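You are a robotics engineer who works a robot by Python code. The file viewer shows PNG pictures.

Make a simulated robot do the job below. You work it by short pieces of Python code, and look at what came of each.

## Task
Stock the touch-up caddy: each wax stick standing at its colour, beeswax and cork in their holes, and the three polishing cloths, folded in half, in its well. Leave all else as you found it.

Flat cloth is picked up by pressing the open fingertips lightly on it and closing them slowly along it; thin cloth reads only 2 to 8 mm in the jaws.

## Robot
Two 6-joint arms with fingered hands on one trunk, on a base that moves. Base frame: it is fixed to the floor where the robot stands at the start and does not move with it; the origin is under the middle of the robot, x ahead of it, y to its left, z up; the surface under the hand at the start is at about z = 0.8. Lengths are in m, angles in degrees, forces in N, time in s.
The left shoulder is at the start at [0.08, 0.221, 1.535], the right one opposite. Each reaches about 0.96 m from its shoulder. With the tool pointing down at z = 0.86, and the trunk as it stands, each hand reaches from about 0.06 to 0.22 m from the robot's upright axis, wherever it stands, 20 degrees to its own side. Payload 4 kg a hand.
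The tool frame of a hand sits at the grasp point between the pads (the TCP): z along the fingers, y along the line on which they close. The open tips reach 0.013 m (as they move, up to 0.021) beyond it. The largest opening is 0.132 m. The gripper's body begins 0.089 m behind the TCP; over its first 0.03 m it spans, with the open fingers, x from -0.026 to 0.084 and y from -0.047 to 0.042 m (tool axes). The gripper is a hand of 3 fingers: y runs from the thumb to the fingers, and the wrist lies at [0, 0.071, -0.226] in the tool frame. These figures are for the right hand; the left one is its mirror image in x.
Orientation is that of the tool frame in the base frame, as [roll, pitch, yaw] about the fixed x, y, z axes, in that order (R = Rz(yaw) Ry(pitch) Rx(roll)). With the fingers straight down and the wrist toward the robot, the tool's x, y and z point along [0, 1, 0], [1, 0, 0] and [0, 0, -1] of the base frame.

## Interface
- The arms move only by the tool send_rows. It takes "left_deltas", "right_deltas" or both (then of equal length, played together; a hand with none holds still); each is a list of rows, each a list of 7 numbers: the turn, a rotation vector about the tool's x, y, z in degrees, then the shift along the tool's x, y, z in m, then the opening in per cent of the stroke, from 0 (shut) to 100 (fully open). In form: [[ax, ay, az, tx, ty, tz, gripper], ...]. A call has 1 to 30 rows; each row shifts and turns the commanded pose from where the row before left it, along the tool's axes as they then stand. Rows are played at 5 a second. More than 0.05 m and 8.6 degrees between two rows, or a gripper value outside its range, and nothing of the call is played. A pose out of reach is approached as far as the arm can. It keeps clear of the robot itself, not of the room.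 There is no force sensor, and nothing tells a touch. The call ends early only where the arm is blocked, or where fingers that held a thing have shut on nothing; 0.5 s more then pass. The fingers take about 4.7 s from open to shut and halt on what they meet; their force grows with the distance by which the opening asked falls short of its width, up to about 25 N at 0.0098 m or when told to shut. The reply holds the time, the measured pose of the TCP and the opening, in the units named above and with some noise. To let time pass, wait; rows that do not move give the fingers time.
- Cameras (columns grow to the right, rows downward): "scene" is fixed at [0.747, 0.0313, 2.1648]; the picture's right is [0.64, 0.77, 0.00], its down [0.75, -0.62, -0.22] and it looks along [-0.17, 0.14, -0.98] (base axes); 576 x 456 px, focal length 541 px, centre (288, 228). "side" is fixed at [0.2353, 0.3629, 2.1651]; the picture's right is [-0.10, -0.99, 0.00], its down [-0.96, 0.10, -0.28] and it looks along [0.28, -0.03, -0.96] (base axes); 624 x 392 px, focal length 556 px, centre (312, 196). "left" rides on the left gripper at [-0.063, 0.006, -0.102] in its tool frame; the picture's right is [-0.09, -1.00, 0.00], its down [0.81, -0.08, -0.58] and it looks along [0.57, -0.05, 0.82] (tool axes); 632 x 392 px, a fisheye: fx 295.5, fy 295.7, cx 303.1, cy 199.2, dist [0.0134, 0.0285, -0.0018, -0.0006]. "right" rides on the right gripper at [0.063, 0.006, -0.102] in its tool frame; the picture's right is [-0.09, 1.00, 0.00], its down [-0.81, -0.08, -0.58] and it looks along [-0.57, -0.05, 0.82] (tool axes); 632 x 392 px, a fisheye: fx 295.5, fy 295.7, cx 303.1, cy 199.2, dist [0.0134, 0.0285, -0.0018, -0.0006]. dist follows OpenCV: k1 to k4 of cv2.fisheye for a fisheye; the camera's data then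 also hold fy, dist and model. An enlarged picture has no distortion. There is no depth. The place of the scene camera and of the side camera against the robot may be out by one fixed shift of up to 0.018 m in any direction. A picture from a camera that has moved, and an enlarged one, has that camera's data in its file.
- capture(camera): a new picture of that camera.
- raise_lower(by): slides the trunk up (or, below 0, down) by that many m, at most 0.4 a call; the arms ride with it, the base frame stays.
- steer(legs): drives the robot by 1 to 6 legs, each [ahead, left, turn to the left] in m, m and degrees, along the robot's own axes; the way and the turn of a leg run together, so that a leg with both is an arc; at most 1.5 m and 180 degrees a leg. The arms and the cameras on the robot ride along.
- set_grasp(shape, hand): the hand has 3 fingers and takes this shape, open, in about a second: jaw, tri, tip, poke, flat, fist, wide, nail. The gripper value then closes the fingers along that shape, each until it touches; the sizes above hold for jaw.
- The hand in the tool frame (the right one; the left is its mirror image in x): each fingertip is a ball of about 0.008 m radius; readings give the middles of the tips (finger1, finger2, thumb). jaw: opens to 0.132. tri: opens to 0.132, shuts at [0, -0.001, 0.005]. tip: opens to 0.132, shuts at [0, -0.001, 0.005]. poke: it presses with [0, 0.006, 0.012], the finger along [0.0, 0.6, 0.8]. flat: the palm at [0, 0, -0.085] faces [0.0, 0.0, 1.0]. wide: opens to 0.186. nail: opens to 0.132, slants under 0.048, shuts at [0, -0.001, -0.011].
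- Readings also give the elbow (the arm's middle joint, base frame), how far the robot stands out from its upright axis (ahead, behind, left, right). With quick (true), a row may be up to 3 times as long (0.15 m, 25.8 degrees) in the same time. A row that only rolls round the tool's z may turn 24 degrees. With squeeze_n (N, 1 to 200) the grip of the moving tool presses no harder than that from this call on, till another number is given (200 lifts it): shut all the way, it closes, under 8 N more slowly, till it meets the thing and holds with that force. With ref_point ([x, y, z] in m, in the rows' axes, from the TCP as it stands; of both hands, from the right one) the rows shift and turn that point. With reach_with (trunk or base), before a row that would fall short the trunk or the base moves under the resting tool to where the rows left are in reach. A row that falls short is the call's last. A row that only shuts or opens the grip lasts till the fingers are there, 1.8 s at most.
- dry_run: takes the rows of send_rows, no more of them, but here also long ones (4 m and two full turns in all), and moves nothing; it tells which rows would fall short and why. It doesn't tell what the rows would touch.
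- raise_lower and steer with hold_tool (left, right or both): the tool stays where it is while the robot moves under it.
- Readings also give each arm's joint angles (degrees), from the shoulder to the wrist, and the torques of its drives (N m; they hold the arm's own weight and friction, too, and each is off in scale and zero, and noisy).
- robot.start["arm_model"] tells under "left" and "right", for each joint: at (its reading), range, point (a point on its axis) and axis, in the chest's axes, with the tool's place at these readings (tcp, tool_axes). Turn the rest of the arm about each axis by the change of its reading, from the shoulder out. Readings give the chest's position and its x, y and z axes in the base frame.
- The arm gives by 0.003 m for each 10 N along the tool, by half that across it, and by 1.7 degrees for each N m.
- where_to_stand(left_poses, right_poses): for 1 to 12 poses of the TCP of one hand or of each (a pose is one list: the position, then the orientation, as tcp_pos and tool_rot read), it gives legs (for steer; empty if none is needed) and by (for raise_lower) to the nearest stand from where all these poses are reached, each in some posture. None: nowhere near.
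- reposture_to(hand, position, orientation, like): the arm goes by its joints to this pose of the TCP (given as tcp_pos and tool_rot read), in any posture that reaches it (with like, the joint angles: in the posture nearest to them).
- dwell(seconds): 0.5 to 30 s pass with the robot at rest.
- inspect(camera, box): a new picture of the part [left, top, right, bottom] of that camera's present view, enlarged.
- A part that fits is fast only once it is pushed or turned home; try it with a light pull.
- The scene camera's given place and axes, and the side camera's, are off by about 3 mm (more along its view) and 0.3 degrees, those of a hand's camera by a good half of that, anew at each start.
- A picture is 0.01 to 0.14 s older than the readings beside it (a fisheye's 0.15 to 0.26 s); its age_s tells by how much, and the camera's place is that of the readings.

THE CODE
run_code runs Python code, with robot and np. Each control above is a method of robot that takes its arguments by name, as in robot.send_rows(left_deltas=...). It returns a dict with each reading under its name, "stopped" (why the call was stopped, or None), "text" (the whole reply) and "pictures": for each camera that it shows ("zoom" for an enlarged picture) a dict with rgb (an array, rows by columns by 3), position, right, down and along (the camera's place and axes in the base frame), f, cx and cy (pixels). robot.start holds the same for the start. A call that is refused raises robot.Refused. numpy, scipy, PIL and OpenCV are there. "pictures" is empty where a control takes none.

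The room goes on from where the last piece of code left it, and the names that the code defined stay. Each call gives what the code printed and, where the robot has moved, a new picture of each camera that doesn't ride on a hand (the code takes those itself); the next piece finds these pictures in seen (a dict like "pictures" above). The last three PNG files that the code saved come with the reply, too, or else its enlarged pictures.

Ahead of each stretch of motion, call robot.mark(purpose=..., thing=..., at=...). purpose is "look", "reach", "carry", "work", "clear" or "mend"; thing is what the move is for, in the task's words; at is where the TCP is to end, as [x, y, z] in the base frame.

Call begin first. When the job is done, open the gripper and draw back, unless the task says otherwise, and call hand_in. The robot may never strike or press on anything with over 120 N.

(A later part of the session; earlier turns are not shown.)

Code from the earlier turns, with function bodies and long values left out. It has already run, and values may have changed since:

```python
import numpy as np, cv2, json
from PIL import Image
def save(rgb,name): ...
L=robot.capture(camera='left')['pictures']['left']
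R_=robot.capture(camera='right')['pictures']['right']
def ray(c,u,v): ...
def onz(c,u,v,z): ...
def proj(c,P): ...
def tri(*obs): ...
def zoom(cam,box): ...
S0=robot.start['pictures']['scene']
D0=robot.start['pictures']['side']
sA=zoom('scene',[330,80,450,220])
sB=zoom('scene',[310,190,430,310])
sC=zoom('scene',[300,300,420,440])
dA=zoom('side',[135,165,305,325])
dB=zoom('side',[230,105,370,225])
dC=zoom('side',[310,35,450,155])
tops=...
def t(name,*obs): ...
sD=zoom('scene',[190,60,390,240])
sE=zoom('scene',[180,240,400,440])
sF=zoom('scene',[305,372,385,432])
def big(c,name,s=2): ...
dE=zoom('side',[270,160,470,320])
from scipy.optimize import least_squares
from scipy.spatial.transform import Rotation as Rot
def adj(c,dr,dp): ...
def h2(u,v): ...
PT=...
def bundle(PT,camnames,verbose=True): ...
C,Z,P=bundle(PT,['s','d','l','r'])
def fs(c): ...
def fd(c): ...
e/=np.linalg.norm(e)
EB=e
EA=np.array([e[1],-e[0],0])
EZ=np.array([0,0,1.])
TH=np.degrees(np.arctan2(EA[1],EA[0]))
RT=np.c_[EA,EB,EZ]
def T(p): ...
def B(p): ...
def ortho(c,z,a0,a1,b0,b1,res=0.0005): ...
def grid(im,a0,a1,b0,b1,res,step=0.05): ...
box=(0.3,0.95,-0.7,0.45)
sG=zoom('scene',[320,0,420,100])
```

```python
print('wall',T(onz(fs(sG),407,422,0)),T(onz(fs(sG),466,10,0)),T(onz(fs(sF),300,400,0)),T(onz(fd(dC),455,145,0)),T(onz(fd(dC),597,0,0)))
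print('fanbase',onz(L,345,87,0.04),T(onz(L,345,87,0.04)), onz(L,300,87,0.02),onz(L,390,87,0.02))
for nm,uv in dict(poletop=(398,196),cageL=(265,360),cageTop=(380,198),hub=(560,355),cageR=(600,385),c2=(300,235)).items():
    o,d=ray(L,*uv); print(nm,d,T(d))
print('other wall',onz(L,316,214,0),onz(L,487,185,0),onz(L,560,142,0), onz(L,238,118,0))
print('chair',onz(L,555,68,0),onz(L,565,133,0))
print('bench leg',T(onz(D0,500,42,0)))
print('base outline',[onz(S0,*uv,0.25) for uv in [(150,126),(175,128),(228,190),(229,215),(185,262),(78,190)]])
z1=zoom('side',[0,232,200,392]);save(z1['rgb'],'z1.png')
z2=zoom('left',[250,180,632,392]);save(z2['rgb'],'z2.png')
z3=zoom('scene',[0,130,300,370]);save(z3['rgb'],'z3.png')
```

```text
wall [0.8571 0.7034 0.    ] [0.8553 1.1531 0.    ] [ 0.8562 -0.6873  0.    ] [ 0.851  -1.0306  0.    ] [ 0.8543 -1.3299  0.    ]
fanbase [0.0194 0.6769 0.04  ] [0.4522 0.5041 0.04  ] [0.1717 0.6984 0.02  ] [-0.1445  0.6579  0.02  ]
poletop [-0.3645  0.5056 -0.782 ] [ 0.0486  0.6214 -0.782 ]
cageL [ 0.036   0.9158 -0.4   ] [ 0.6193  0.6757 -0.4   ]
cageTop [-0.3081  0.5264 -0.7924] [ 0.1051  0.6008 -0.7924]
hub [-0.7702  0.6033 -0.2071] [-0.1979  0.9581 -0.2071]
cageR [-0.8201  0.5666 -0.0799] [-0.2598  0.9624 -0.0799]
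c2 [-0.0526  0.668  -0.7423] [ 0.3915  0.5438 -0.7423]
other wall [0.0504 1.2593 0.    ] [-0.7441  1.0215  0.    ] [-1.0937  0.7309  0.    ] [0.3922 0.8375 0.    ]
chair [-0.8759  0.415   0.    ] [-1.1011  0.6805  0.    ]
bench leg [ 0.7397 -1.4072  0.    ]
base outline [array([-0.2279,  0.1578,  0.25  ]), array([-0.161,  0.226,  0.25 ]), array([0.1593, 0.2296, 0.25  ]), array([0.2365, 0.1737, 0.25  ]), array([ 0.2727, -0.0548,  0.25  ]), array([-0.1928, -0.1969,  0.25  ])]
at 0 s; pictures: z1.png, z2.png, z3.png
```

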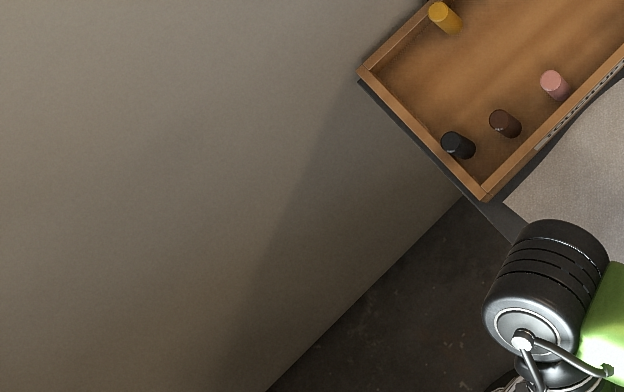

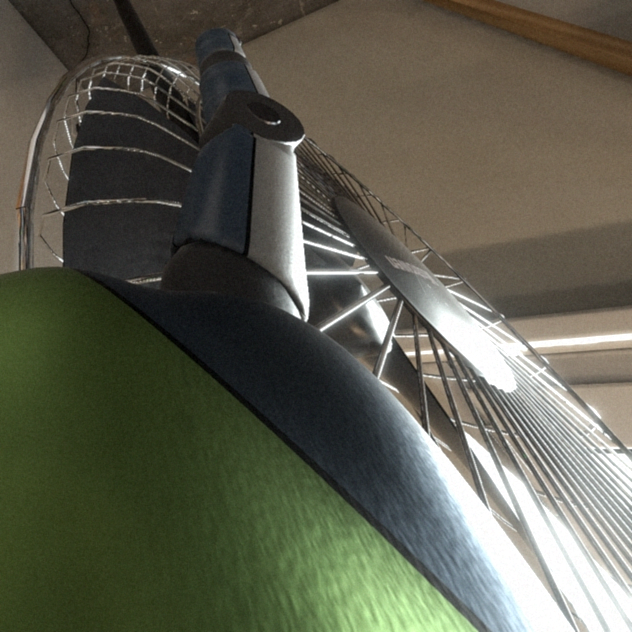

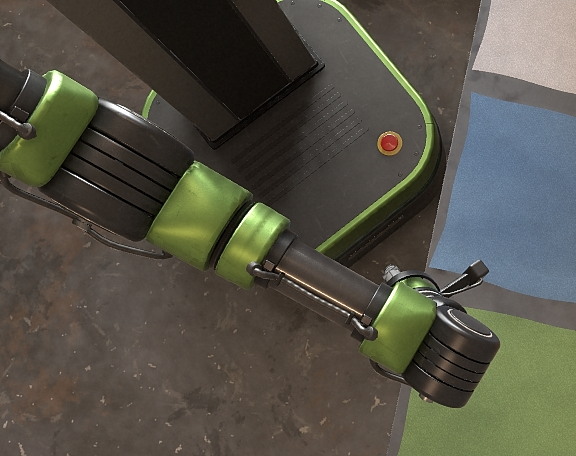

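```python
AM=robot.start['arm_model']
def rv(ax,deg): return Rot.from_rotvec(np.asarray(ax,float)/np.linalg.norm(ax)*np.radians(deg)).as_matrix()
def rod(a,t):
    K=np.array([[0,-a[2],a[1]],[a[2],0,-a[0]],[-a[1],a[0],0]]);return np.eye(3)+np.sin(t)*K+(1-np.cos(t))*K@K
JI=[0,1,3,4,5,6]
def fk(h,q,full=False):
    m=AM[h];Rm=np.eye(3);p=np.zeros(3);pts=[];axs=[]
    for j in JI:
        a=np.array(m['axis'][j]);a/=np.linalg.norm(a);c=np.array(m['point'][j])
        pts.append(Rm@c+p);axs.append(Rm@a)
        Rj=rod(a,np.radians(q[j]-m['at'][j]));p=p+Rm@(c-Rj@c);Rm=Rm@Rj
    tp=Rm@np.array(m['tcp'])+p;tR=Rm@np.array(m['tool_axes']).T
    return (tp,tR,pts,axs) if full else (tp,tR)
def ik1(h,p,Rm,q0,n=40):
    q=np.array(q0,float)
    for _ in range(n):
        tp,tR,pts,axs=fk(h,q,True)
        e=np.r_[p-tp,0.3*Rot.from_matrix(Rm@tR.T).as_rotvec()]
        if np.linalg.norm(e)<2e-5: return q,True
        J=np.array([np.r_[np.cross(a,tp-c),0.3*a] for a,c in zip(axs,pts)]).T
        d=J.T@np.linalg.solve(J@J.T+1e-5*np.eye(6),e);d*=min(1,0.5/max(np.abs(d).max(),1e-9))
        q[JI]+=np.degrees(d)
    return q,False
def margin(h,q):
    r=np.array(AM[h]['range']);return np.minimum(q-r[:,0],r[:,1]-q)[JI].min()
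def wrap(q): return (q+180)%360-180
def ikall(h,p,Rm):
    out=[]
    sh=np.array(AM[h]['point'][1]);w=p+Rm@[0,0.071,-0.226];az=np.degrees(np.arctan2(*(w-sh)[1::-1]))
    q0=np.array([az if h=='left' else -az,20,0,70,30,-60,0.])
    q,ok=ik1(h,p,Rm,q0,80)
    if not ok: return []
    q=wrap(q);q2=q.copy();q2[4]+=180;q2[5]*=-1;q2[6]+=180
    q2,ok2=ik1(h,p,Rm,wrap(q2))
    return [q]+([wrap(q2)] if ok2 else [])
# stance: (a,b,heading rel. to table, chest z); poses in table axes
def tochest(st,p,Rm):
    Rz=rv([0,0,1],st[2]);return Rz.T@(np.asarray(p)-[st[0],st[1],st[3]]),Rz.T@Rm
def toolR(yaw,tilt=0):
    # yaw: direction of tool y (thumb->fingers) from the a axis; tilt: tips toward the wall
    y=np.array([np.cos(np.radians(yaw)),np.sin(np.radians(yaw)),0]);z=np.array([0,0,-1.])
    return rv([0,1,0],-tilt)@np.c_[np.cross(y,z),y,z]
ST={k:T(P[k]) for k in tops}
order=['white','cream','yellow','orange','pink','red','brown','grey','black']
HO={k:T(P['h%d'%i]) for i,k in enumerate(order)}
st=(0.12,-0.13,0,1.40)
def show(h,st,p,Rm,nm=''):
    s=ikall(h,*tochest(st,p,Rm));print(nm,h,[(np.round(q[JI]).astype(int).tolist(),round(margin(h,q))) for q in s])
for h,sg in (('right',1),('left',-1)):
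  for nm in ('black','yellow','grey'):
    show(h,st,[*ST[nm][:2],0.865],toolR(sg*90,15),nm)
  for nm in ('white','pink','black'):
    show(h,st,[*HO[nm][:2],0.865],toolR(sg*90,0),'hole '+nm)
for yaw in (0,180):
  for b in (0.22,-0.07,-0.35): show('left',st,[0.53,b,0.81],toolR(yaw),'cloth %d %.2f'%(yaw,b))
  for b in (0.02,-0.27,-0.55): show('right',st,[0.53,b,0.81],toolR(yaw),'cloth %d %.2f'%(yaw,b))
  for a,z in ((0.81,0.93),(0.70,0.83)):
    show('left',st,[a,0.195,z],toolR(yaw,25),'well %d'%yaw);show('right',st,[a,-0.005,z],toolR(yaw,25),'well %d'%yaw)
z1=zoom('side',[300,165,400,225]);save(z1['rgb'],'z1.png')
z2=zoom('side',[405,85,525,225]);save(z2['rgb'],'z2.png')
z3=zoom('scene',[185,255,285,355]);save(z3['rgb'],'z3.png')
```

```text
black right []
yellow right []
grey right [([-38, 43, 42, -40, -100, -49], 15), ([-38, 43, 42, 140, 100, 131], 15)]
hole white right [([-33, 41, 46, -34, -109, -62], 6), ([-33, 41, 46, 146, 109, 118], 6)]
hole pink right [([-16, 25, 74, -40, -107, -83], 8), ([-16, 25, 74, 140, 107, 97], 8)]
hole black right [([4, 21, 79, -40, -95, -100], 20), ([4, 21, 79, 140, 95, 80], 20)]
black left [([9, 14, 89, -38, -83, -95], 32), ([9, 14, 89, 142, 83, 85], 22)]
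yellow left [([0, 30, 64, -41, -82, -83], 33), ([0, 30, 64, 139, 82, 97], 25)]
grey left [([-23, 24, 74, -43, -99, -69], 16), ([-23, 24, 74, 137, 99, 111], 16)]
hole white left [([-25, 31, 64, -38, -110, -73], 5), ([-25, 31, 64, 142, 110, 107], 5)]
hole pink left []
hole black left []
cloth 0 0.22 left [([18, 6, 90, -16, -134, -25], -19), ([18, 6, 90, 164, 134, 155], -19)]
cloth 0 -0.07 left [([-22, 8, 88, 19, -133, 30], -18), ([-22, 8, 88, -161, 133, -150], -18)]
cloth 0 -0.35 left [([-47, 39, 40, 30, -107, 49], 8), ([-47, 39, 40, -150, 107, -131], 8)]
cloth 0 0.02 right [([-43, 28, 60, 29, -116, 49], -1), ([-43, 28, 60, -151, 116, -131], -1)]
cloth 0 -0.27 right [([-12, 5, 93, 11, -136, 17], -21), ([-12, 5, 93, -169, 136, -163], -21)]
cloth 0 -0.55 right [([26, 10, 85, -22, -131, -35], -16), ([26, 10, 85, 158, 131, 145], -16)]
well 0 left [([10, 36, 68, -3, -119, -11], -4), ([10, 36, 68, 177, 119, 169], -13)]
well 0 right [([-31, 60, 23, 8, -96, 31], 19), ([-31, 60, 23, -172, 96, -149], -8)]
well 0 left [([13, 16, 83, -3, -113, -14], 2), ([13, 16, 83, 177, 113, 166], -13)]
well 0 right [([-36, 35, 53, 9, -100, 37], 15), ([-36, 35, 53, -171, 100, -143], -7)]
cloth 180 0.22 left [([26, -14, 111, 19, -62, 150], 22), ([26, -14, 111, -161, 62, -30], 3)]
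cloth 180 -0.07 left [([-31, -11, 109, -22, -64, -145], 27), ([-31, -11, 109, 158, 64, 35], 6)]
cloth 180 -0.35 left [([-59, 21, 71, -35, -72, -116], 43), ([-59, 21, 71, 145, 72, 64], 19)]
cloth 180 0.02 right [([-55, 11, 84, -33, -73, -122], 42), ([-55, 11, 84, 147, 73, 58], 17)]
cloth 180 -0.27 right [([-17, -16, 114, -13, -59, -160], 12), ([-17, -16, 114, 167, 59, 20], -3)]
cloth 180 -0.55 right [([37, -8, 106, 25, -67, 139], 33), ([37, -8, 106, -155, 67, -41], 9)]
well 180 left [([13, 14, 92, 18, -43, 161], 11), ([13, 14, 92, -162, 43, -19], 2)]
well 180 right [([-37, 31, 66, -47, -49, -126], 46), ([-37, 31, 66, 133, 49, 54], 31)]
well 180 left [([17, -3, 96, 30, -33, 147], 25), ([17, -3, 96, -150, 33, -33], 14)]
well 180 right [([-45, 17, 71, -58, -49, -111], 61), ([-45, 17, 71, 122, 49, 69], 42)]
at 0 s; pictures: z1.png, z2.png, z3.png
```

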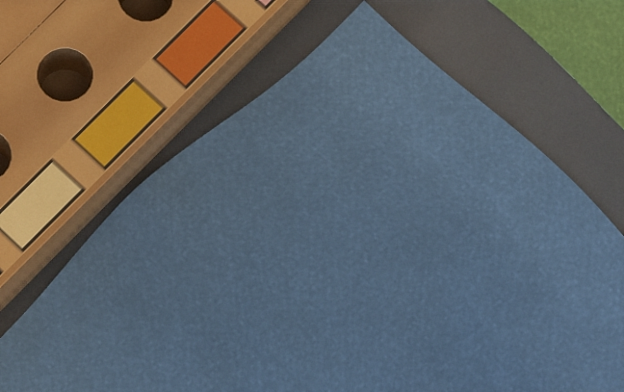

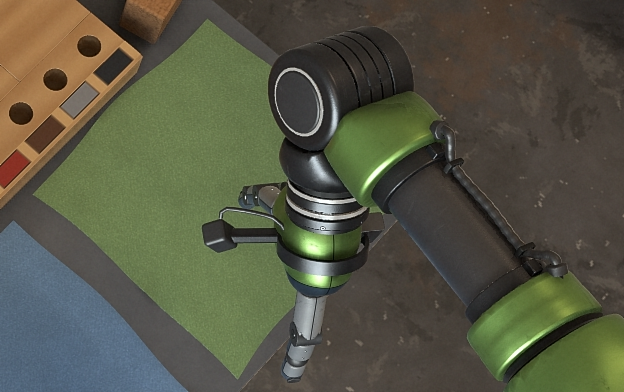

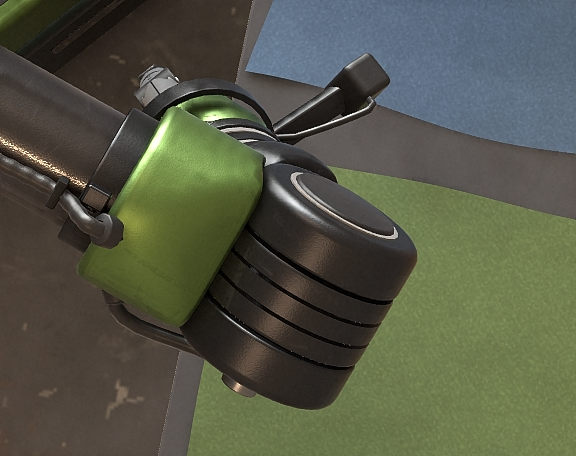

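```python
def up(c,name,s=2): big(c,name,s)
sF=zoom('scene',[305,372,385,432]);dF=zoom('side',[365,45,435,105]);sH=zoom('scene',[325,295,405,355])
up(sF,'a.png');up(dF,'b.png');up(sH,'c.png')
```

```text
at 0 s; pictures: a.png, b.png, c.png
```

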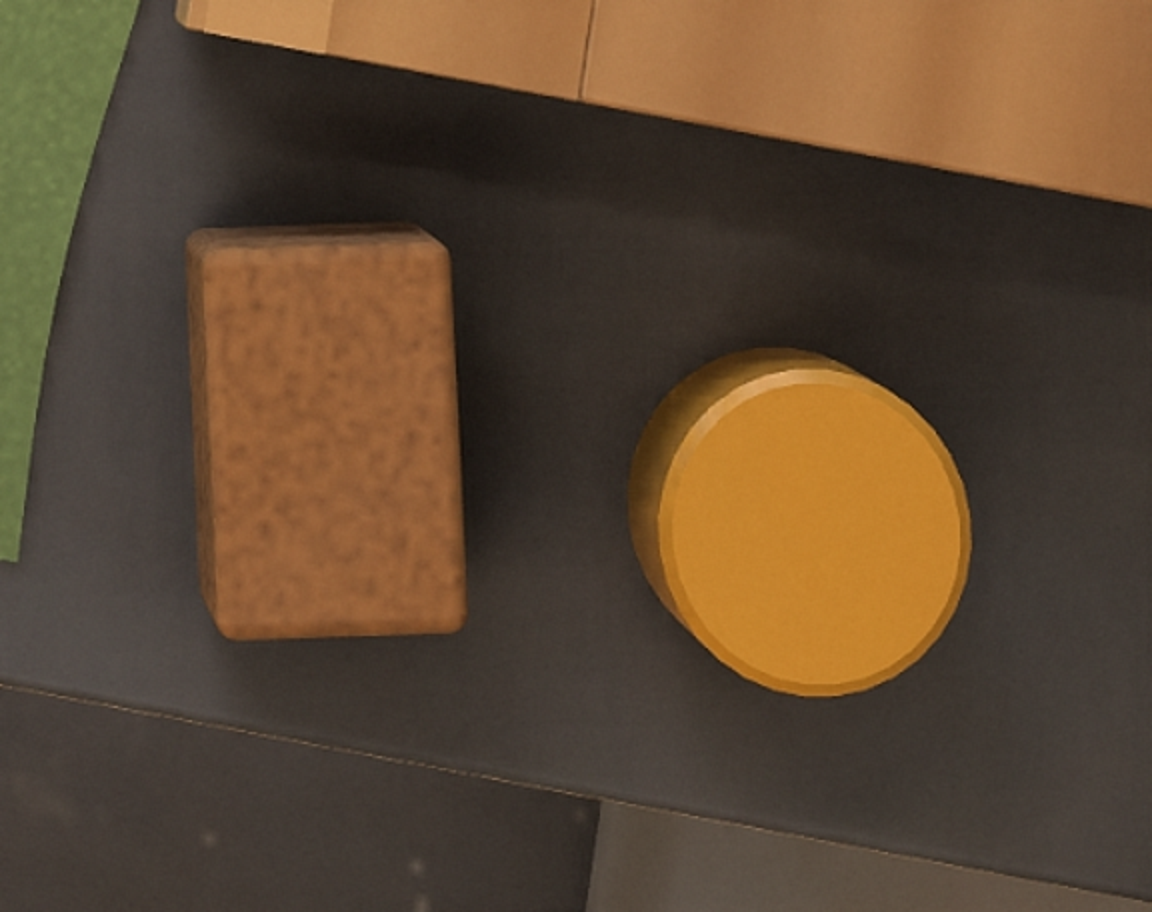

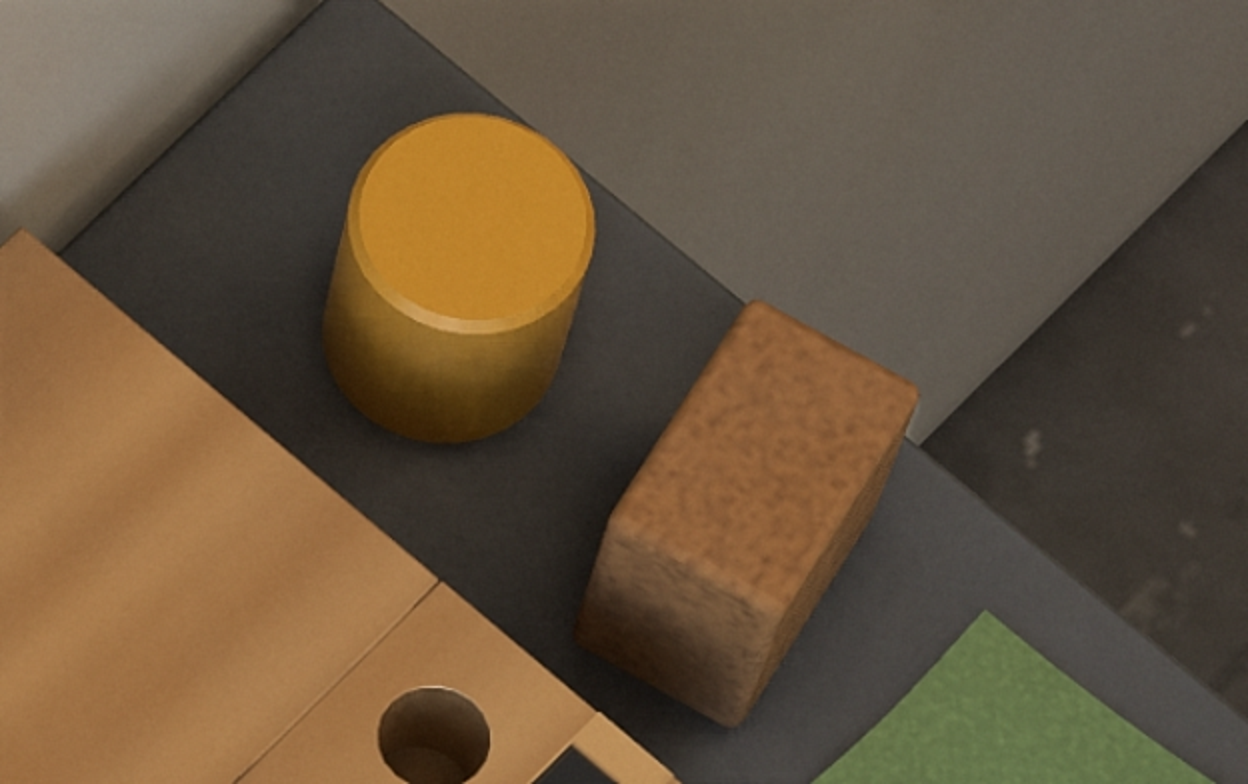

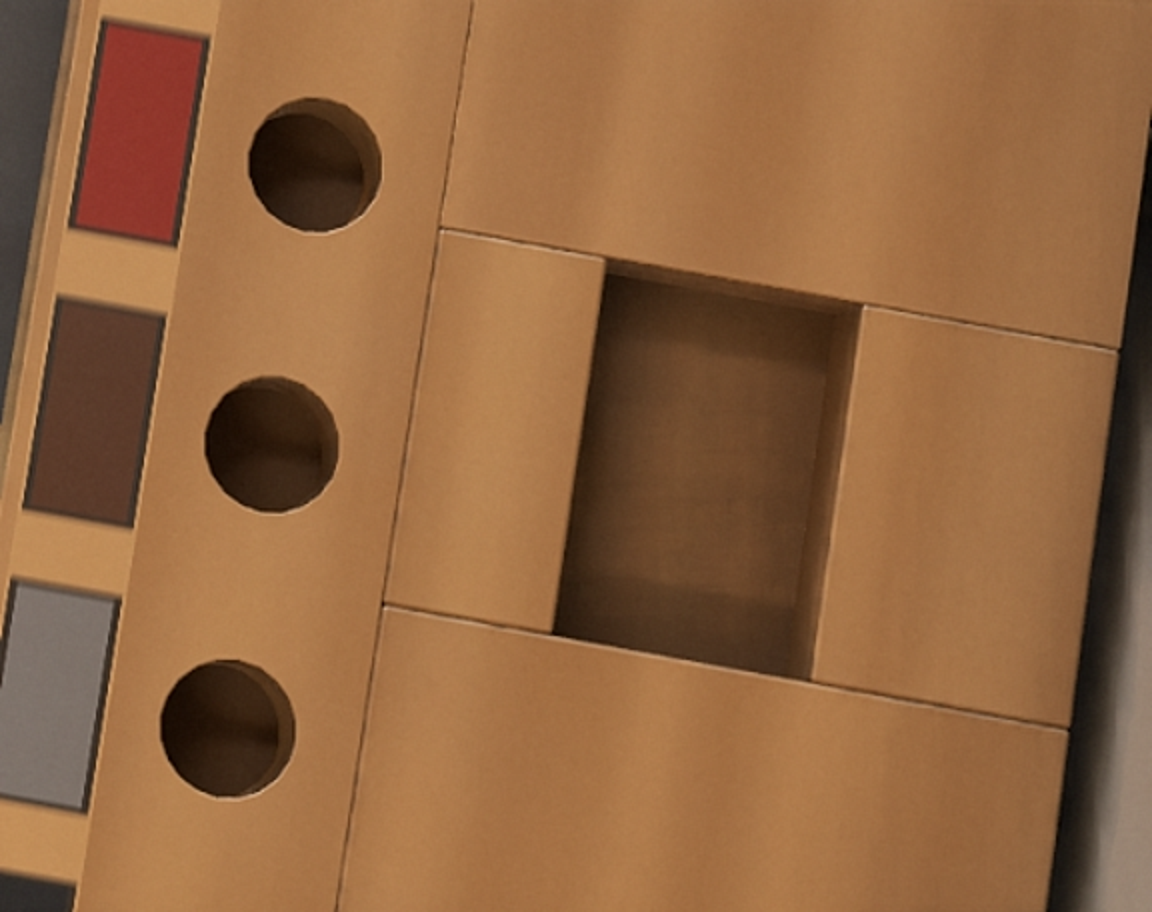

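```python
def tt(a,b): p,e=tri(a,b); return T(p)
bw=tt((fs(sF),*h2(816,534)),(fd(dF),*h2(473,217)));print('beeswax top',bw)
print('dia',np.linalg.norm(onz(fs(sF),*h2(659,533),bw[2]-.002)-onz(fs(sF),*h2(972,535),bw[2]-.002)))
ck=[tt((fs(sF),*h2(*a)),(fd(dF),*h2(*b))) for a,b in [((203,249),(770,614)),((451,240),(608,523)),((467,631),(752,298)),((221,642),(922,392))]]
for c in ck:print('cork',c)
zc=np.mean([c[2] for c in ck])
ck=np.array([T(onz(fs(sF),*h2(*a),zc)) for a in [(203,249),(451,240),(467,631),(221,642)]]);print(ck,ck.mean(0),[np.linalg.norm(ck[i]-ck[i-1]) for i in range(4)],np.degrees(np.arctan2(*(ck[0]+ck[1]-ck[2]-ck[3])[1::-1])))
chh=np.array([T(onz(fs(sH),*h2(*a),Z['deck'])) for a in [(605,259),(863,305),(812,680),(552,633)]]);print(chh,chh.mean(0),[np.linalg.norm(chh[i]-chh[i-1]) for i in range(4)])
print('hole dia',np.linalg.norm(onz(fs(sH),*h2(205,444),.838)-onz(fs(sH),*h2(339,444),.838)),'bees hole',np.linalg.norm(onz(fs(sB),301,254,.838)-onz(fs(sB),381,255,.838)))
print('cork hole floor',tt((fs(sH),*h2(827,318)),(fs(sH),*h2(827,318.001))) if 0 else [T(onz(fs(sH),*h2(828,318),z)) for z in (0.81,0.806,0.802)])
# finger joints in the tool frame, right camera
cR=dict(R_);cR.update(position=np.array([0.063,0.006,-0.102]))
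Rt=Rot.from_euler('xyz',robot.start['right_tool_rot'],degrees=True).as_matrix()
for k in('right','down','along'): cR[k]=Rt.T@R_[k]
cR['position']=Rt.T@(R_['position']-robot.start['right_tcp_pos']);print(cR['position'],cR['right'],cR['down'],cR['along'])
def onx(c,u,v,x):
    o,d=ray(c,u,v);return o+d*(x-o[0])/d[0]
print(proj(cR,[[0.012,0.074,0.005],[-0.012,0.074,0.005],[0,-0.075,0.004]])*2)
for uv,x in [((982,300),0.021),((1030,407),0.023),((225,515),0.012),((280,400),0.009)]: print(onx(cR,*h2(*uv),x))
import itertools
def best(h,st,p,Rm):
    s=ikall(h,*tochest(st,p,Rm))
    s=[q for q in s if q[5]<0]
    if not s: return -99,None
    q=s[0];return min(margin(h,q),q[3]-20),q
res=[]
for a,b,hd,z in itertools.product((0.10,0.16,0.22),(-0.34,-0.40,-0.46),(0,),(1.40,1.47,1.535)):
    st=(a,b,hd,z)
    ms=[best('left',st,[*ST['black'][:2],0.868],toolR(-90))[0],best('left',st,[*ST['yellow'][:2],0.868],toolR(-100,11))[0],best('left',st,[*HO['black'][:2],0.868],toolR(-100))[0],best('left',st,[*HO['pink'][:2],0.91],toolR(-100))[0],best('left',st,[*HO['white'][:2],0.91],toolR(-100))[0],
    best('right',st,[0.785,-0.545,0.85],toolR(110))[0],best('right',st,[0.784,-0.187,0.85],toolR(110))[0],best('right',st,[0.70,-0.545,0.85],toolR(102))[0],best('right',st,[0.786,-0.35,0.85],toolR(90))[0]]
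    print(st,np.round(ms))
```

```text
beeswax top [ 0.7801 -0.5476  0.8495]
dia 0.05027782380052166
cork [ 0.6768 -0.5212  0.8528]
cork [ 0.7145 -0.5131  0.8534]
cork [ 0.7269 -0.572   0.8515]
cork [ 0.6887 -0.5808  0.8498]
[[ 0.6759 -0.5215  0.8519]
 [ 0.7151 -0.5131  0.8519]
 [ 0.7271 -0.5719  0.8519]
 [ 0.6887 -0.5805  0.8519]] [ 0.7017 -0.5468  0.8519] [np.float64(0.06037423861379561), np.float64(0.040078654443735824), np.float64(0.060075124001939255), np.float64(0.039355165044826)] 101.84666749562098
[[ 0.7618 -0.3266  0.8378]
 [ 0.8055 -0.3265  0.8378]
 [ 0.8057 -0.3891  0.8378]
 [ 0.7621 -0.3892  0.8378]] [ 0.7838 -0.3579  0.8378] [np.float64(0.0625894315730017), np.float64(0.0437393600488947), np.float64(0.06260933405024592), np.float64(0.043638217673411195)]
hole dia 0.02240822513201808 bees hole 0.05205913435476817
cork hole floor [array([ 0.8044, -0.3272,  0.81  ]), array([ 0.805 , -0.3268,  0.806 ]), array([ 0.8057, -0.3265,  0.802 ])]
[ 0.0621  0.0067 -0.1021] [-0.0922  0.9957 -0.0008] [-0.8154 -0.0759 -0.5739] [-0.5716 -0.0523  0.8189]
[[938.476  278.8483]
 [919.5814 372.2611]
 [285.8519 381.2831]]
[ 0.021   0.066  -0.0227]
[ 0.023   0.0537 -0.0544]
[ 0.012  -0.053  -0.0521]
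[ 0.009  -0.0613 -0.018 ]
(0.1, -0.34, 0, 1.4) [ 30.  21. -99.   7.  16.  33. -99.  20. -99.]
(0.1, -0.34, 0, 1.47) [  4. -99. -99.  16.  25.  12. -99.  30. -99.]
(0.1, -0.34, 0, 1.535) [-99. -99. -99.  23.  34. -99. -99.  25. -99.]
(0.1, -0.4, 0, 1.4) [ 12.   2.  14.   9.  20.  29. -99.  17. -99.]
(0.1, -0.4, 0, 1.47) [-99. -99. -99.  18.  29.  -0. -99.  27. -99.]
(0.1, -0.4, 0, 1.535) [-99. -99. -99.  27.  38. -99. -99.  19. -99.]
(0.1, -0.46, 0, 1.4) [-99. -99.  12.  12.  24.  21. -99.  15. -99.]
(0.1, -0.46, 0, 1.47) [-99. -99.  15.  21.  33. -99. -99.  25. -99.]
(0.1, -0.46, 0, 1.535) [-99. -99. -99.  30.  38. -99. -99.   6. -99.]
(0.16, -0.34, 0, 1.4) [ 38.  44.   7.   1.  13.  27. -99.  16.  13.]
(0.16, -0.34, 0, 1.47) [ 34.  29. -99.  10.  21.  36. -99.  25. -99.]
(0.16, -0.34, 0, 1.535) [ 11. -99. -99.  19.  29.  18. -99.  34. -99.]
(0.16, -0.4, 0, 1.4) [ 38.  36.   5.   4.  17.  24. -99.  12. -99.]
(0.16, -0.4, 0, 1.47) [ 20.  16.  16.  13.  26.  34. -99.  21. -99.]
(0.16, -0.4, 0, 1.535) [-99. -99. -99.  21.  34.  11. -99.  31. -99.]
(0.16, -0.46, 0, 1.4) [ 21.  22.   5.   8.  22.  22. -99.   9. -99.]
(0.16, -0.46, 0, 1.47) [-99. -99.  14.  16.  30.  28. -99.  18. -99.]
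(0.16, -0.46, 0, 1.535) [-99. -99.  18.  25.  39. -99. -99.  28. -99.]
(0.22, -0.34, 0, 1.4) [36. 46. -1. -3. 10. 23.  3. 14.  4.]
(0.22, -0.34, 0, 1.47) [ 46.  47.  10.   5.  19.  32. -99.  23.  15.]
(0.22, -0.34, 0, 1.535) [ 35.  31. -99.  13.  27.  40. -99.  31. -99.]
(0.22, -0.4, 0, 1.4) [ 42.  51.  -2.   0.  15.  19. -99.   9.   5.]
(0.22, -0.4, 0, 1.47) [ 40.  39.   8.   9.  24.  28. -99.  18.   5.]
(0.22, -0.4, 0, 1.535) [ 20.  19.  19.  17.  33.  36. -99.  27. -99.]
(0.22, -0.46, 0, 1.4) [ 41.  43.  -1.   5.  20.  16. -99.   5.  10.]
(0.22, -0.46, 0, 1.47) [ 24.  27.   8.  13.  29.  25. -99.  14. -99.]
(0.22, -0.46, 0, 1.535) [-99. -99.  18.  21.  38.  29. -99.  23. -99.]
at 0 s; pictures: none, as the robot has not moved
```

```python
from scipy.spatial.transform import Slerp
from scipy.interpolate import PchipInterpolator
cs=[robot.capture(camera='left') for _ in range(6)]
print(cs[0].keys()); print(np.array([c['pictures']['left']['position'] for c in cs])); print(np.array([c['pictures']['left']['along'] for c in cs]))
def eul(r): return Rot.from_euler('xyz',r,degrees=True).as_matrix()
def tpose(r,h): return T(r[h+'_tcp_pos']),RT.T@eul(r[h+'_tool_rot'])
CMD={h:list(tpose(robot.start,h))+[100.] for h in('left','right')}
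LAST=robot.start
def pct(w): return float(np.clip(w/0.132*100,0,100))
def path(start,wps,v=0.04,w=7.0,n=None,ease=1.5,endv=None):
    """smooth path through waypoints (p,R,g); returns list of (p,R,g) per row"""
    ps=np.array([start[0]]+[x[0] for x in wps],float);Rs=[start[1]]+[x[1] for x in wps];gs=[start[2]]+[x[2] for x in wps]
    vs=[(x[3] if len(x)>3 else v) for x in wps]
    d=[max(np.linalg.norm(ps[i+1]-ps[i])/vs[i],np.degrees(Rot.from_matrix(Rs[i].T@Rs[i+1]).magnitude())/w,abs(gs[i+1]-gs[i])/4.2,0.3) for i in range(len(wps))]
    s=np.r_[0,np.cumsum(d)];S=s[-1]
    rvs=np.array([Rot.from_matrix(R@Rs[0].T).as_rotvec() for R in Rs])
    fp=PchipInterpolator(s,ps);fr=PchipInterpolator(s,rvs)
    N=n or int(np.ceil(S+ease))
    while True:
        e=min(ease,N/2);t=np.arange(1,N+1,dtype=float);vm=1/(N-e)
        u=np.where(t<e,vm*t**2/(2*e),np.where(t<=N-e,vm*(t-e/2),1-vm*(N-t)**2/(2*e)))*S
        out=[(fp(x),Rot.from_rotvec(fr(x)).as_matrix()@Rs[0],float(np.interp(x,s,gs))) for x in u]
        rr=np.array(rows(start,out))
        if n or (np.linalg.norm(rr[:,3:6],axis=1).max()<0.0495 and np.linalg.norm(rr[:,:3],axis=1).max()<8.5): return out
        N+=1
def rows(start,seq):
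    p,Rm=start[0],start[1];out=[]
    for q,Rq,g in seq:
        out.append([*np.degrees(Rot.from_matrix(Rm.T@Rq).as_rotvec()).tolist(),*(Rm.T@(q-p)).tolist(),float(np.clip(g,0,100))]);p,Rm=np.array(q),Rq
    return out
def W(p,Rm,g,v=None): return (np.array(p,float),Rm,g) if v is None else (np.array(p,float),Rm,g,v)
def plan(**kw):
    o={k:kw.pop(k) for k in ('v','w','ease') if k in kw}
    sq={h:path(CMD[h],x,**o) for h,x in kw.items()};N=max(len(s) for s in sq.values())
    return {h:(sq[h] if len(sq[h])==N else path(CMD[h],kw[h],n=N,**o)) for h in sq}
def stance(r=None):
    r=r or LAST;x,y,hd=r['robot x, y, heading'];t_=T([x,y,0]);return (t_[0],t_[1],hd-TH,r['chest position'][2])
def check(sq,st=None,v=True):
    st=st or stance()
    for h,s in sq.items():
        q=np.array(LAST[h+'_joint angles'],float);ms=[]
        for p,Rm,g in s:
            q,ok=ik1(h,*tochest(st,p,Rm),q);ms.append(round(margin(h,q)) if ok else -99)
        if v: print(h,len(s),'margins',ms,'end',np.round(q[JI]))
def dry(sq): print(robot.dry_run(**{h+'_deltas':rows(CMD[h],s) for h,s in sq.items()})['text'])
def report(r,hs=('left','right')):
    for h in hs:
        p,Rm=tpose(r,h);print(h,p,'err mm',np.round((p-CMD[h][0])*1000,1),'deg',np.round(np.degrees(Rot.from_matrix(Rm@CMD[h][1].T).as_rotvec()),2),'w',r[h+'_gripper_width'],'q',r[h+'_joint angles'])
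    print('t',r['time_s'],'stopped',r['stopped'],'stance',np.round(stance(r),4))
def run(sq,quiet=False,**kw):
    global LAST
    N=len(next(iter(sq.values())))
    for i in range(0,N,30):
        r=robot.send_rows(**{h+'_deltas':rows(CMD[h],s[i:i+30]) for h,s in sq.items()},**kw);LAST=r
        for h,s in sq.items(): CMD[h]=list(s[i:i+30][-1])
        if r['stopped']: print(r['text']);report(r,sq.keys());raise RuntimeError('stopped: '+str(r['stopped']))
    if not quiet: report(r,sq.keys())
    return r
def mark(purpose,thing,p): robot.mark(purpose=purpose,thing=thing,at=[round(float(x),4) for x in B(p)])
# ready poses, given in the robot's own axes at the start
def own(p,Rm): return T(p),RT.T@Rm
pl,Rl=own([0.37,0.36,0.99],toolR(-90,0));pr,Rr=own([0.37,-0.33,0.99],toolR(100,0))
pm=T([0.235,0.455,0.96])
sq=plan(left=[W(pm,rv([0,0,1],-12)@CMD['left'][1],85),W(pl,Rl,pct(0.036))],right=[W(pr,Rr,pct(0.075))])
check(sq);dry(sq)
```

```text
dict_keys(['stopped', 'text', 'taken', 'pictures'])
[[0.1846 0.4542 1.0419]
 [0.1846 0.4542 1.0419]
 [0.1846 0.4542 1.0419]
 [0.1846 0.4542 1.0419]
 [0.1846 0.4542 1.0419]
 [0.1846 0.4542 1.0419]]
[[-0.0543  0.5729 -0.8178]
 [-0.0543  0.5729 -0.8178]
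 [-0.0543  0.5729 -0.8178]
 [-0.0543  0.5729 -0.8178]
 [-0.0543  0.5729 -0.8178]
 [-0.0543  0.5729 -0.8178]]
left 19 margins [0, -2, -4, -4, -5, -5, -4, -4, -3, -2, -1, 1, 3, 5, 9, 12, 16, 20, 22] end [  14.  -11.  117.  -39.  -93. -110.]
right 19 margins [0, -5, -10, -13, -15, -17, -17, -17, -16, -14, -11, -7, -4, 1, 6, 11, 17, 22, 24] end [   7.  -14.  119.  -38.  -91. -113.]
left hand would fall short: row 2, 3, 5 (row 2: joint 5 at its end (1 is at the shoulder); short by 0.014 m and 1.0 degrees; another posture of the arm reaches the last pose; with reach_with the robot looks for a place from which the rows are in reach)
right hand would fall short: row 1, 2, 3, 4, 5, 6, 7, 8, 9, 10, 11, 12, 13, 14, 15, 16, 17, 18, 19 (row 1: joint 5 at its end (1 is at the shoulder); short by 0.007 m and 2.0 degrees; another posture of the arm reaches the last pose; with reach_with the robot looks for a place from which the rows are in reach)
left fingertips at the last pose, as now bent (base frame): [[0.357, 0.285, 0.986], [0.381, 0.285, 0.986], [0.369, 0.434, 0.987]]
right fingertips at the last pose, as now bent (base frame): [[0.344, -0.26, 0.985], [0.368, -0.256, 0.985], [0.382, -0.405, 0.987]]
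at 0 s; pictures: scene, side
```

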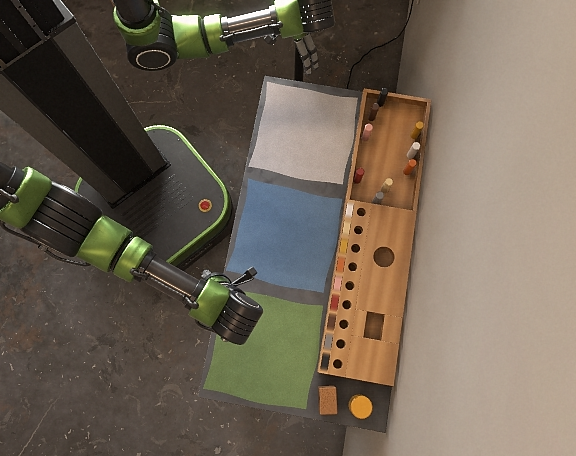

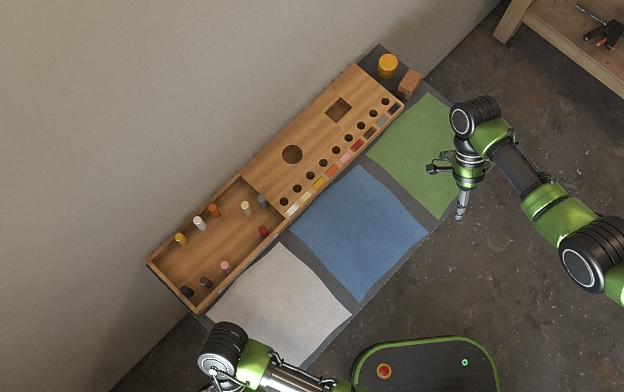

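```python
for h in CMD: CMD[h][1]=RT.T@toolR(0)
pl,Rl=own([0.37,0.36,0.98],toolR(-90,0));pr,Rr=own([0.37,-0.33,0.98],toolR(100,0))
sq=plan(left=[W(*own([0.235,0.455,0.945],toolR(-12,12)),88),W(*own([0.31,0.39,0.96],toolR(-50,10)),60),W(pl,Rl,pct(0.036))],
        right=[W(*own([0.53,-0.06,0.945],toolR(14,14)),92),W(*own([0.45,-0.2,0.96],toolR(55,16)),75),W(pr,Rr,pct(0.075))])
check(sq);dry(sq)
print(robot.where_to_stand(left_poses=[[*B([0.7115,-0.46,0.87]),180,0,TH-90+90],[*B([0.82,0.156,0.87]),180,0,TH]])['text'])
```

```text
left 19 margins [1, 3, 6, 6, 7, 8, 9, 11, 13, 14, 16, 17, 18, 19, 20, 21, 22, 23, 23] end [  14.  -12.  115.  -39.  -92. -109.]
right 19 margins [0, -4, -5, -6, -7, -8, -7, -6, -4, -1, 2, 5, 9, 12, 16, 19, 22, 24, 25] end [   7.  -14.  118.  -38.  -90. -112.]
right hand would fall short: row 1, 2, 3, 4, 5, 6, 7, 8, 9, 10, 11, 12, 13, 14, 15, 16, 17, 18, 19 (row 1: joint 5 at its end (1 is at the shoulder); short by 0.007 m and 2.0 degrees; another posture of the arm reaches the last pose; with reach_with the robot looks for a place from which the rows are in reach)
left fingertips at the last pose, as now bent (base frame): [[0.357, 0.285, 0.976], [0.381, 0.285, 0.976], [0.369, 0.434, 0.977]]
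right fingertips at the last pose, as now bent (base frame): [[0.345, -0.26, 0.977], [0.368, -0.256, 0.977], [0.382, -0.405, 0.978]]
legs: [[0.3, 0.075, 0.0], [0.0, 0.0, -15.0]]
by: 0.0
at 0 s; pictures: scene, side
```

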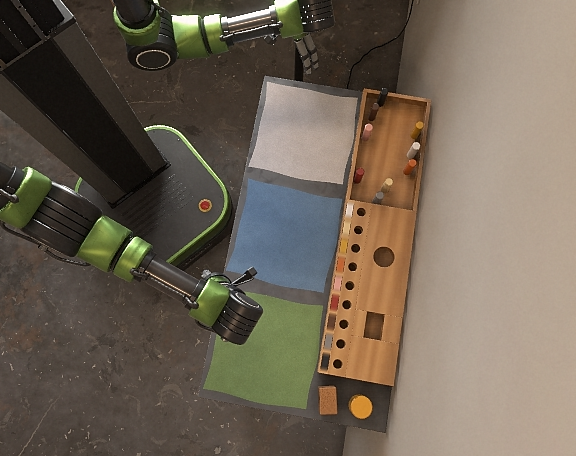

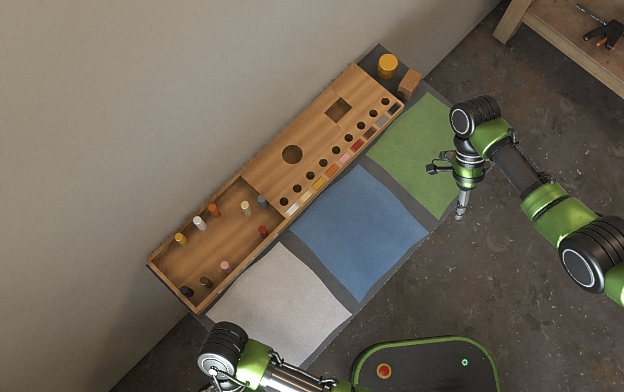

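```python
def jpath(h,p,Rm,g,N,st=None,q0=None,ease=1.5):
    st=st or stance();Rz=rv([0,0,1],st[2]);o=np.array([st[0],st[1],st[3]])
    qa,_=ik1(h,*tochest(st,*CMD[h][:2]),LAST[h+'_joint angles'])
    qb=min(ikall(h,*tochest(st,p,Rm)),key=lambda q:np.abs(q-qa).sum())
    e=ease;t=np.arange(1,N+1.);vm=1/(N-e);u=np.where(t<e,vm*t**2/(2*e),np.where(t<=N-e,vm*(t-e/2),1-vm*(N-t)**2/(2*e)))
    out=[]
    for x in u:
        tp,tR=fk(h,qa+(qb-qa)*x);out.append((Rz@tp+o,Rot.from_matrix(Rz@tR).as_matrix(),CMD[h][2]+(g-CMD[h][2])*x))
    out[-1]=(np.array(p),Rm,g);return out
sq['right']=jpath('right',pr,Rr,pct(0.075),19)
print(np.round(rows(CMD['right'],sq['right']),3)[[0,1,5,10,17,18]]);print(np.array([B(s[0]) for s in sq['right']])[::3])
check(sq);dry(sq)
```

```text
[[-1.258  1.052 -1.575 -0.005  0.004  0.004 99.177]
 [-3.375  2.614 -4.503 -0.013  0.008  0.009 96.916]
 [-2.332  1.231 -5.94  -0.015 -0.009 -0.001 87.045]
 [ 0.601  0.601 -6.278  0.    -0.022 -0.013 74.708]
 [ 3.376  2.692 -4.201  0.026 -0.017 -0.017 57.641]
 [ 1.253  1.09  -1.453  0.01  -0.006 -0.006 56.818]]
[[ 0.5712 -0.001   0.9379]
 [ 0.591  -0.0447  0.9137]
 [ 0.5855 -0.0962  0.9046]
 [ 0.5546 -0.1534  0.9071]
 [ 0.5018 -0.2154  0.9202]
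 [ 0.4317 -0.2809  0.9471]
 [ 0.37   -0.33    0.98  ]]
left 19 margins [1, 3, 6, 6, 7, 8, 9, 11, 13, 14, 16, 17, 18, 19, 20, 21, 22, 23, 23] end [  14.  -12.  115.  -39.  -92. -109.]
right 19 margins [3, 4, 5, 7, 8, 9, 11, 12, 13, 15, 16, 17, 19, 20, 21, 22, 24, 25, 25] end [   7.  -14.  118.  -38.  -90. -112.]
every row is in reach
left fingertips at the last pose, as now bent (base frame): [[0.357, 0.285, 0.976], [0.381, 0.285, 0.976], [0.369, 0.434, 0.977]]
right fingertips at the last pose, as now bent (base frame): [[0.344, -0.261, 0.977], [0.368, -0.257, 0.977], [0.382, -0.405, 0.978]]
at 0 s; pictures: scene, side
```

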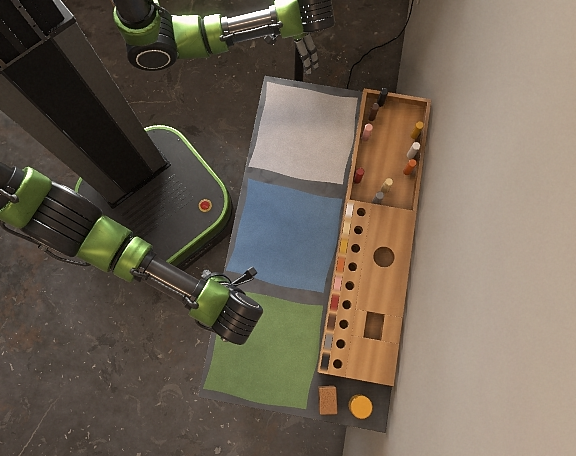

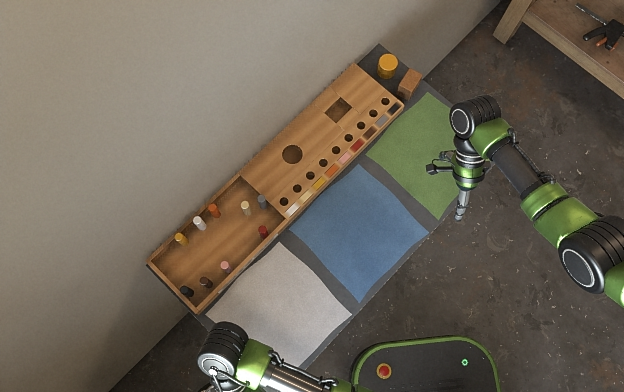

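```python
robot.mark(purpose='reach',thing='black wax stick',at=B(pl).tolist())
r=run(sq);print(r['text'])
L1=robot.capture(camera='left')['pictures']['left'];R1=robot.capture(camera='right')['pictures']['right'];big(L1,'l.png');big(R1,'r.png')
```

```text
left [0.5133 0.0358 0.9806] err mm [-1.7  0.1  0.6] deg [ 0.06  0.08 -0.  ] w 0.0374 q [13.2, -12.7, 0.0, 116.6, -38.9, -92.5, -108.9]
right [ 0.068  -0.4918  0.9818] err mm [-1.1 -0.9  1.8] deg [-0.16  0.32  0.1 ] w 0.0748 q [8.2, -15.2, 0.0, 118.9, -37.9, -89.1, -112.8]
t 5.2 stopped None stance [ -0.0033  -0.0005 -40.2573   1.5353]
time_s: 5.2
left_tcp_pos: [0.3686, 0.359, 0.9806]
left_tool_rot: [-180.0, 0.1, 0.0]
left_gripper_width: 0.0374
left_shape: jaw
left_fingertips: [[-0.0122, 0.0265, 0.0048], [0.0118, 0.026, 0.0057], [0.0, -0.0287, 0.0044]]
left_joint angles: [13.2, -12.7, 0.0, 116.6, -38.9, -92.5, -108.9]
left_joint torques: [0.57, 4.19, 0.21, 7.8, -0.44, 0.09, -0.12]
left_elbow: [0.036, 0.21, 1.1611]
right_tcp_pos: [0.3697, -0.3314, 0.9818]
right_tool_rot: [-179.7, -0.2, -169.9]
right_gripper_width: 0.0748
right_shape: jaw
right_fingertips: [[0.0115, 0.0456, 0.005], [-0.0117, 0.0458, 0.0048], [-0.0006, -0.046, 0.0037]]
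right_joint angles: [8.2, -15.2, 0.0, 118.9, -37.9, -89.1, -112.8]
right_joint torques: [0.25, 3.19, 1.01, 7.22, -0.59, 0.08, -0.02]
right_elbow: [0.019, -0.212, 1.164]
left joints allow a turn about the tool's z of: [50.0, -30.0]
right joints allow a turn about the tool's z of: [40.0, -50.0]
trunk travel left (down, up): [-0.788, 0.052]
robot x, y, heading: [-0.0022, -0.0025, 0.0]
stands out: [0.42, 0.29, 0.43, 0.41]
chest position: [0.0017, 0.0001, 1.5353]
chest axes: [[1.0, 0.0, -0.0011], [0.0, 1.0, 0.0], [0.0011, 0.0, 1.0]]
at 5 s; pictures: scene, side, l.png, r.png
```

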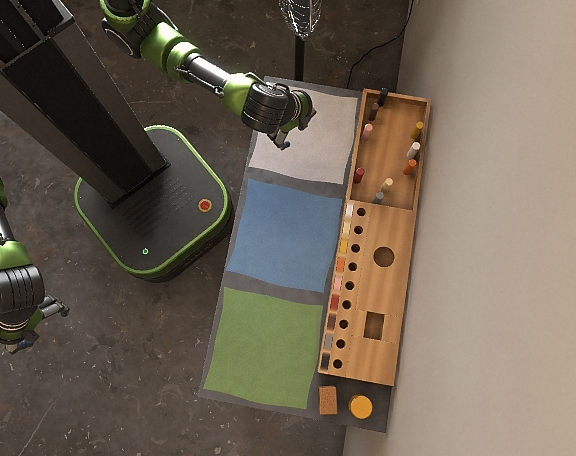

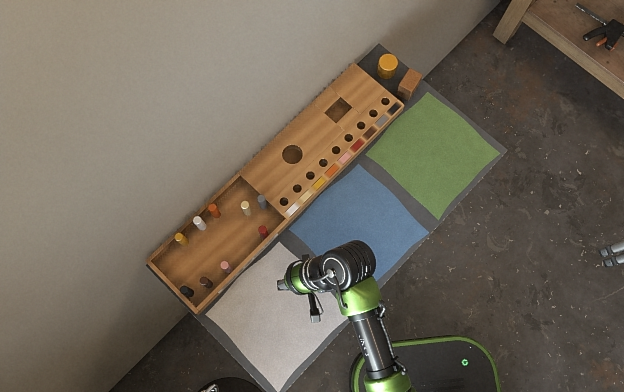

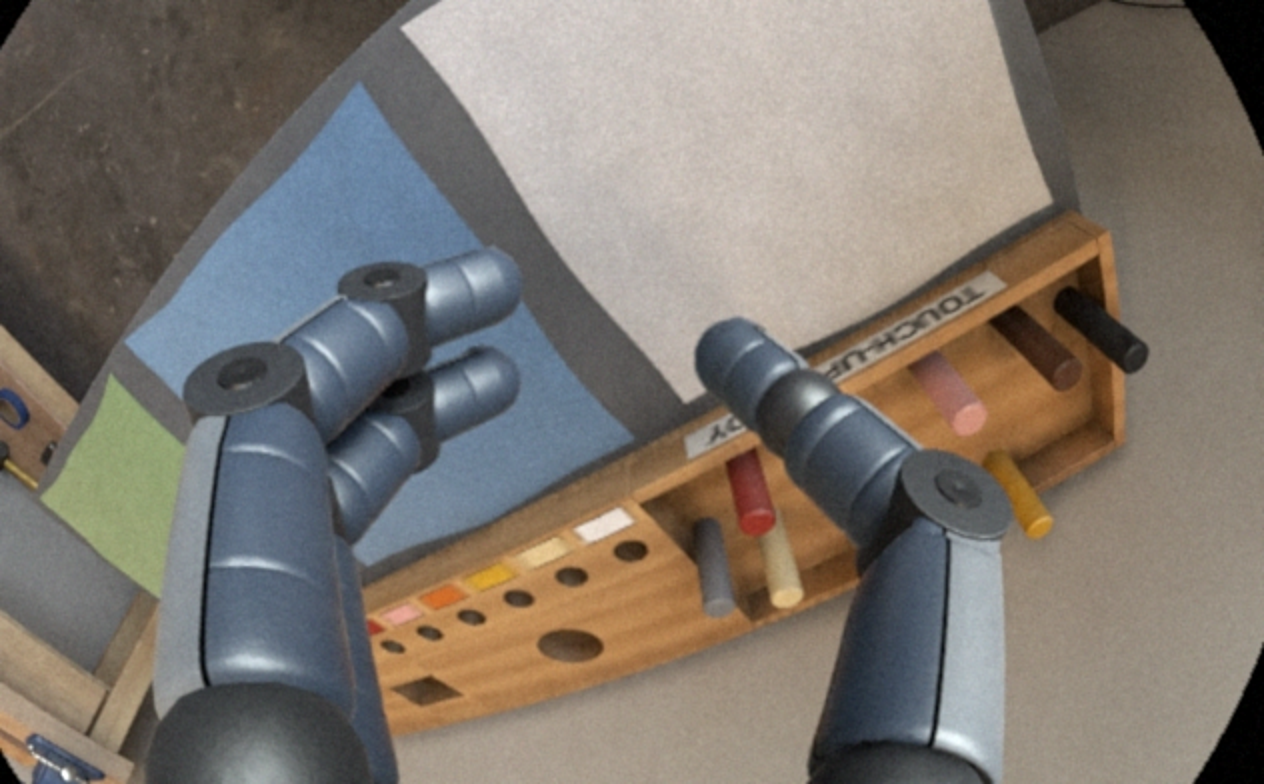

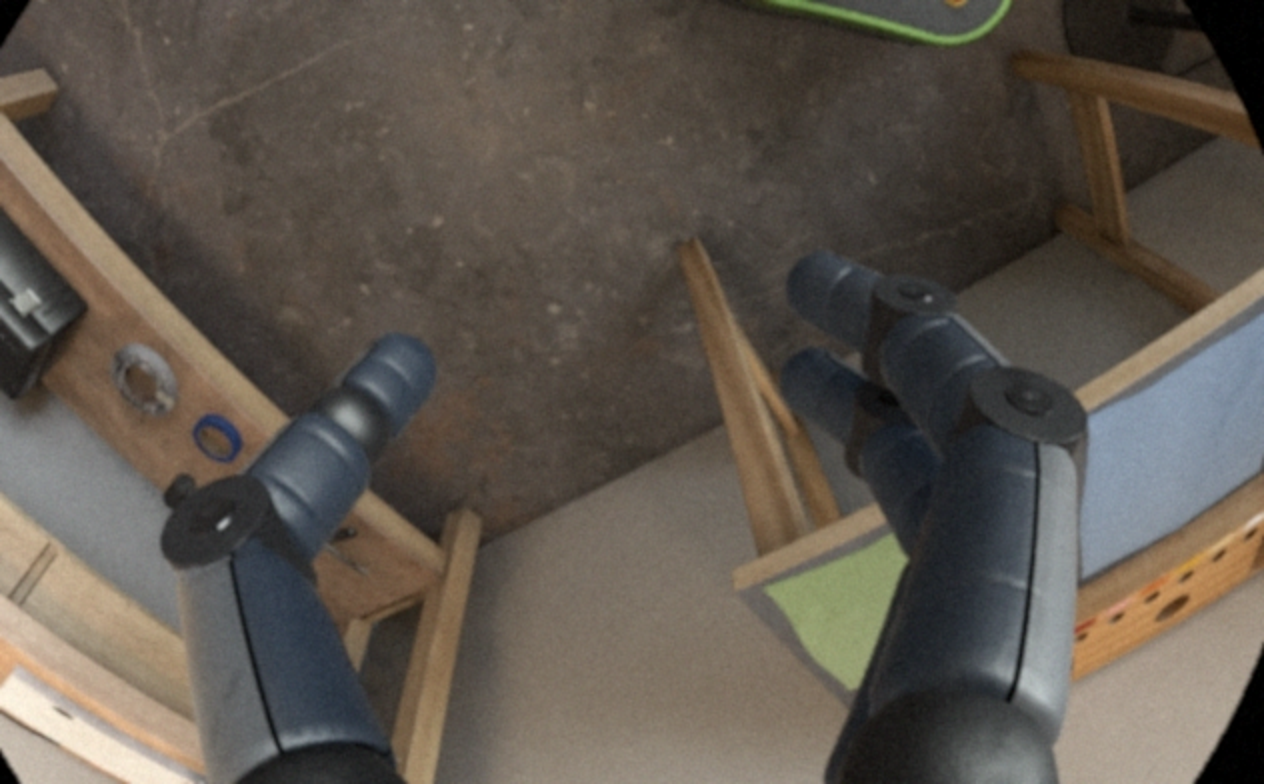

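```python
print('front right leg',T(onz(R1,*h2(682,250),0)),T(onz(R1,*h2(698,238),0)),T(onz(R1,*h2(686,243),0)))
print('front left leg',T(onz(R1,*h2(1014,62),0)),T(onz(R1,*h2(1020,52),0)),T(onz(R1,*h2(1018,78),0)))
print('back left leg',T(onz(R1,*h2(1056,222),0)),T(onz(R1,*h2(1064,203),0)))
print('base corner',onz(R1,*h2(950,45),0.25))
def toolcam(c,r,h):
    n=dict(c);Rt=eul(r[h+'_tool_rot'])
    for k in('right','down','along'): n[k]=Rt.T@c[k]
    n['position']=Rt.T@(c['position']-r[h+'_tcp_pos']);return n
cL=toolcam(L1,r,'left');print(cL['position'],cL['right'],cL['down'],cL['along'])
print(proj(cL,r['left_fingertips'])*2)
for uv,x in [((382,281),-0.021),((245,375),-0.023),((957,490),-0.012),((797,408),-0.002)]: print(onx(cL,*h2(*uv),x))
z1=zoom('scene',[260,0,350,70]);save(z1['rgb'],'z1.png')
z2=zoom('side',[175,335,285,392]);save(z2['rgb'],'z2.png')
z3=zoom('right',[300,0,632,300]);save(z3['rgb'],'z3.png')
```

```text
front right leg [ 0.4301 -0.574   0.    ] [ 0.4263 -0.5348 -0.    ] [ 0.4221 -0.5597  0.    ]
front left leg [0.4397 0.2098 0.    ] [0.4274 0.2313 0.    ] [0.4733 0.2063 0.    ]
back left leg [0.8197 0.1986 0.    ] [0.7863 0.2318 0.    ]
base corner [0.2315 0.1467 0.25  ]
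[-0.0632  0.006  -0.1026] [-0.0942 -0.9955 -0.0023] [ 0.8145 -0.0757 -0.5753] [ 0.5725 -0.0561  0.8179]
[[479.6319 289.8916]
 [484.4721 386.1175]
 [737.2938 363.8358]]
[-0.021   0.0409 -0.012 ]
[-0.023   0.0487 -0.046 ]
[-0.012  -0.052  -0.0464]
[-0.002  -0.0369 -0.0134]
at 5 s; pictures: z1.png, z2.png, z3.png
```

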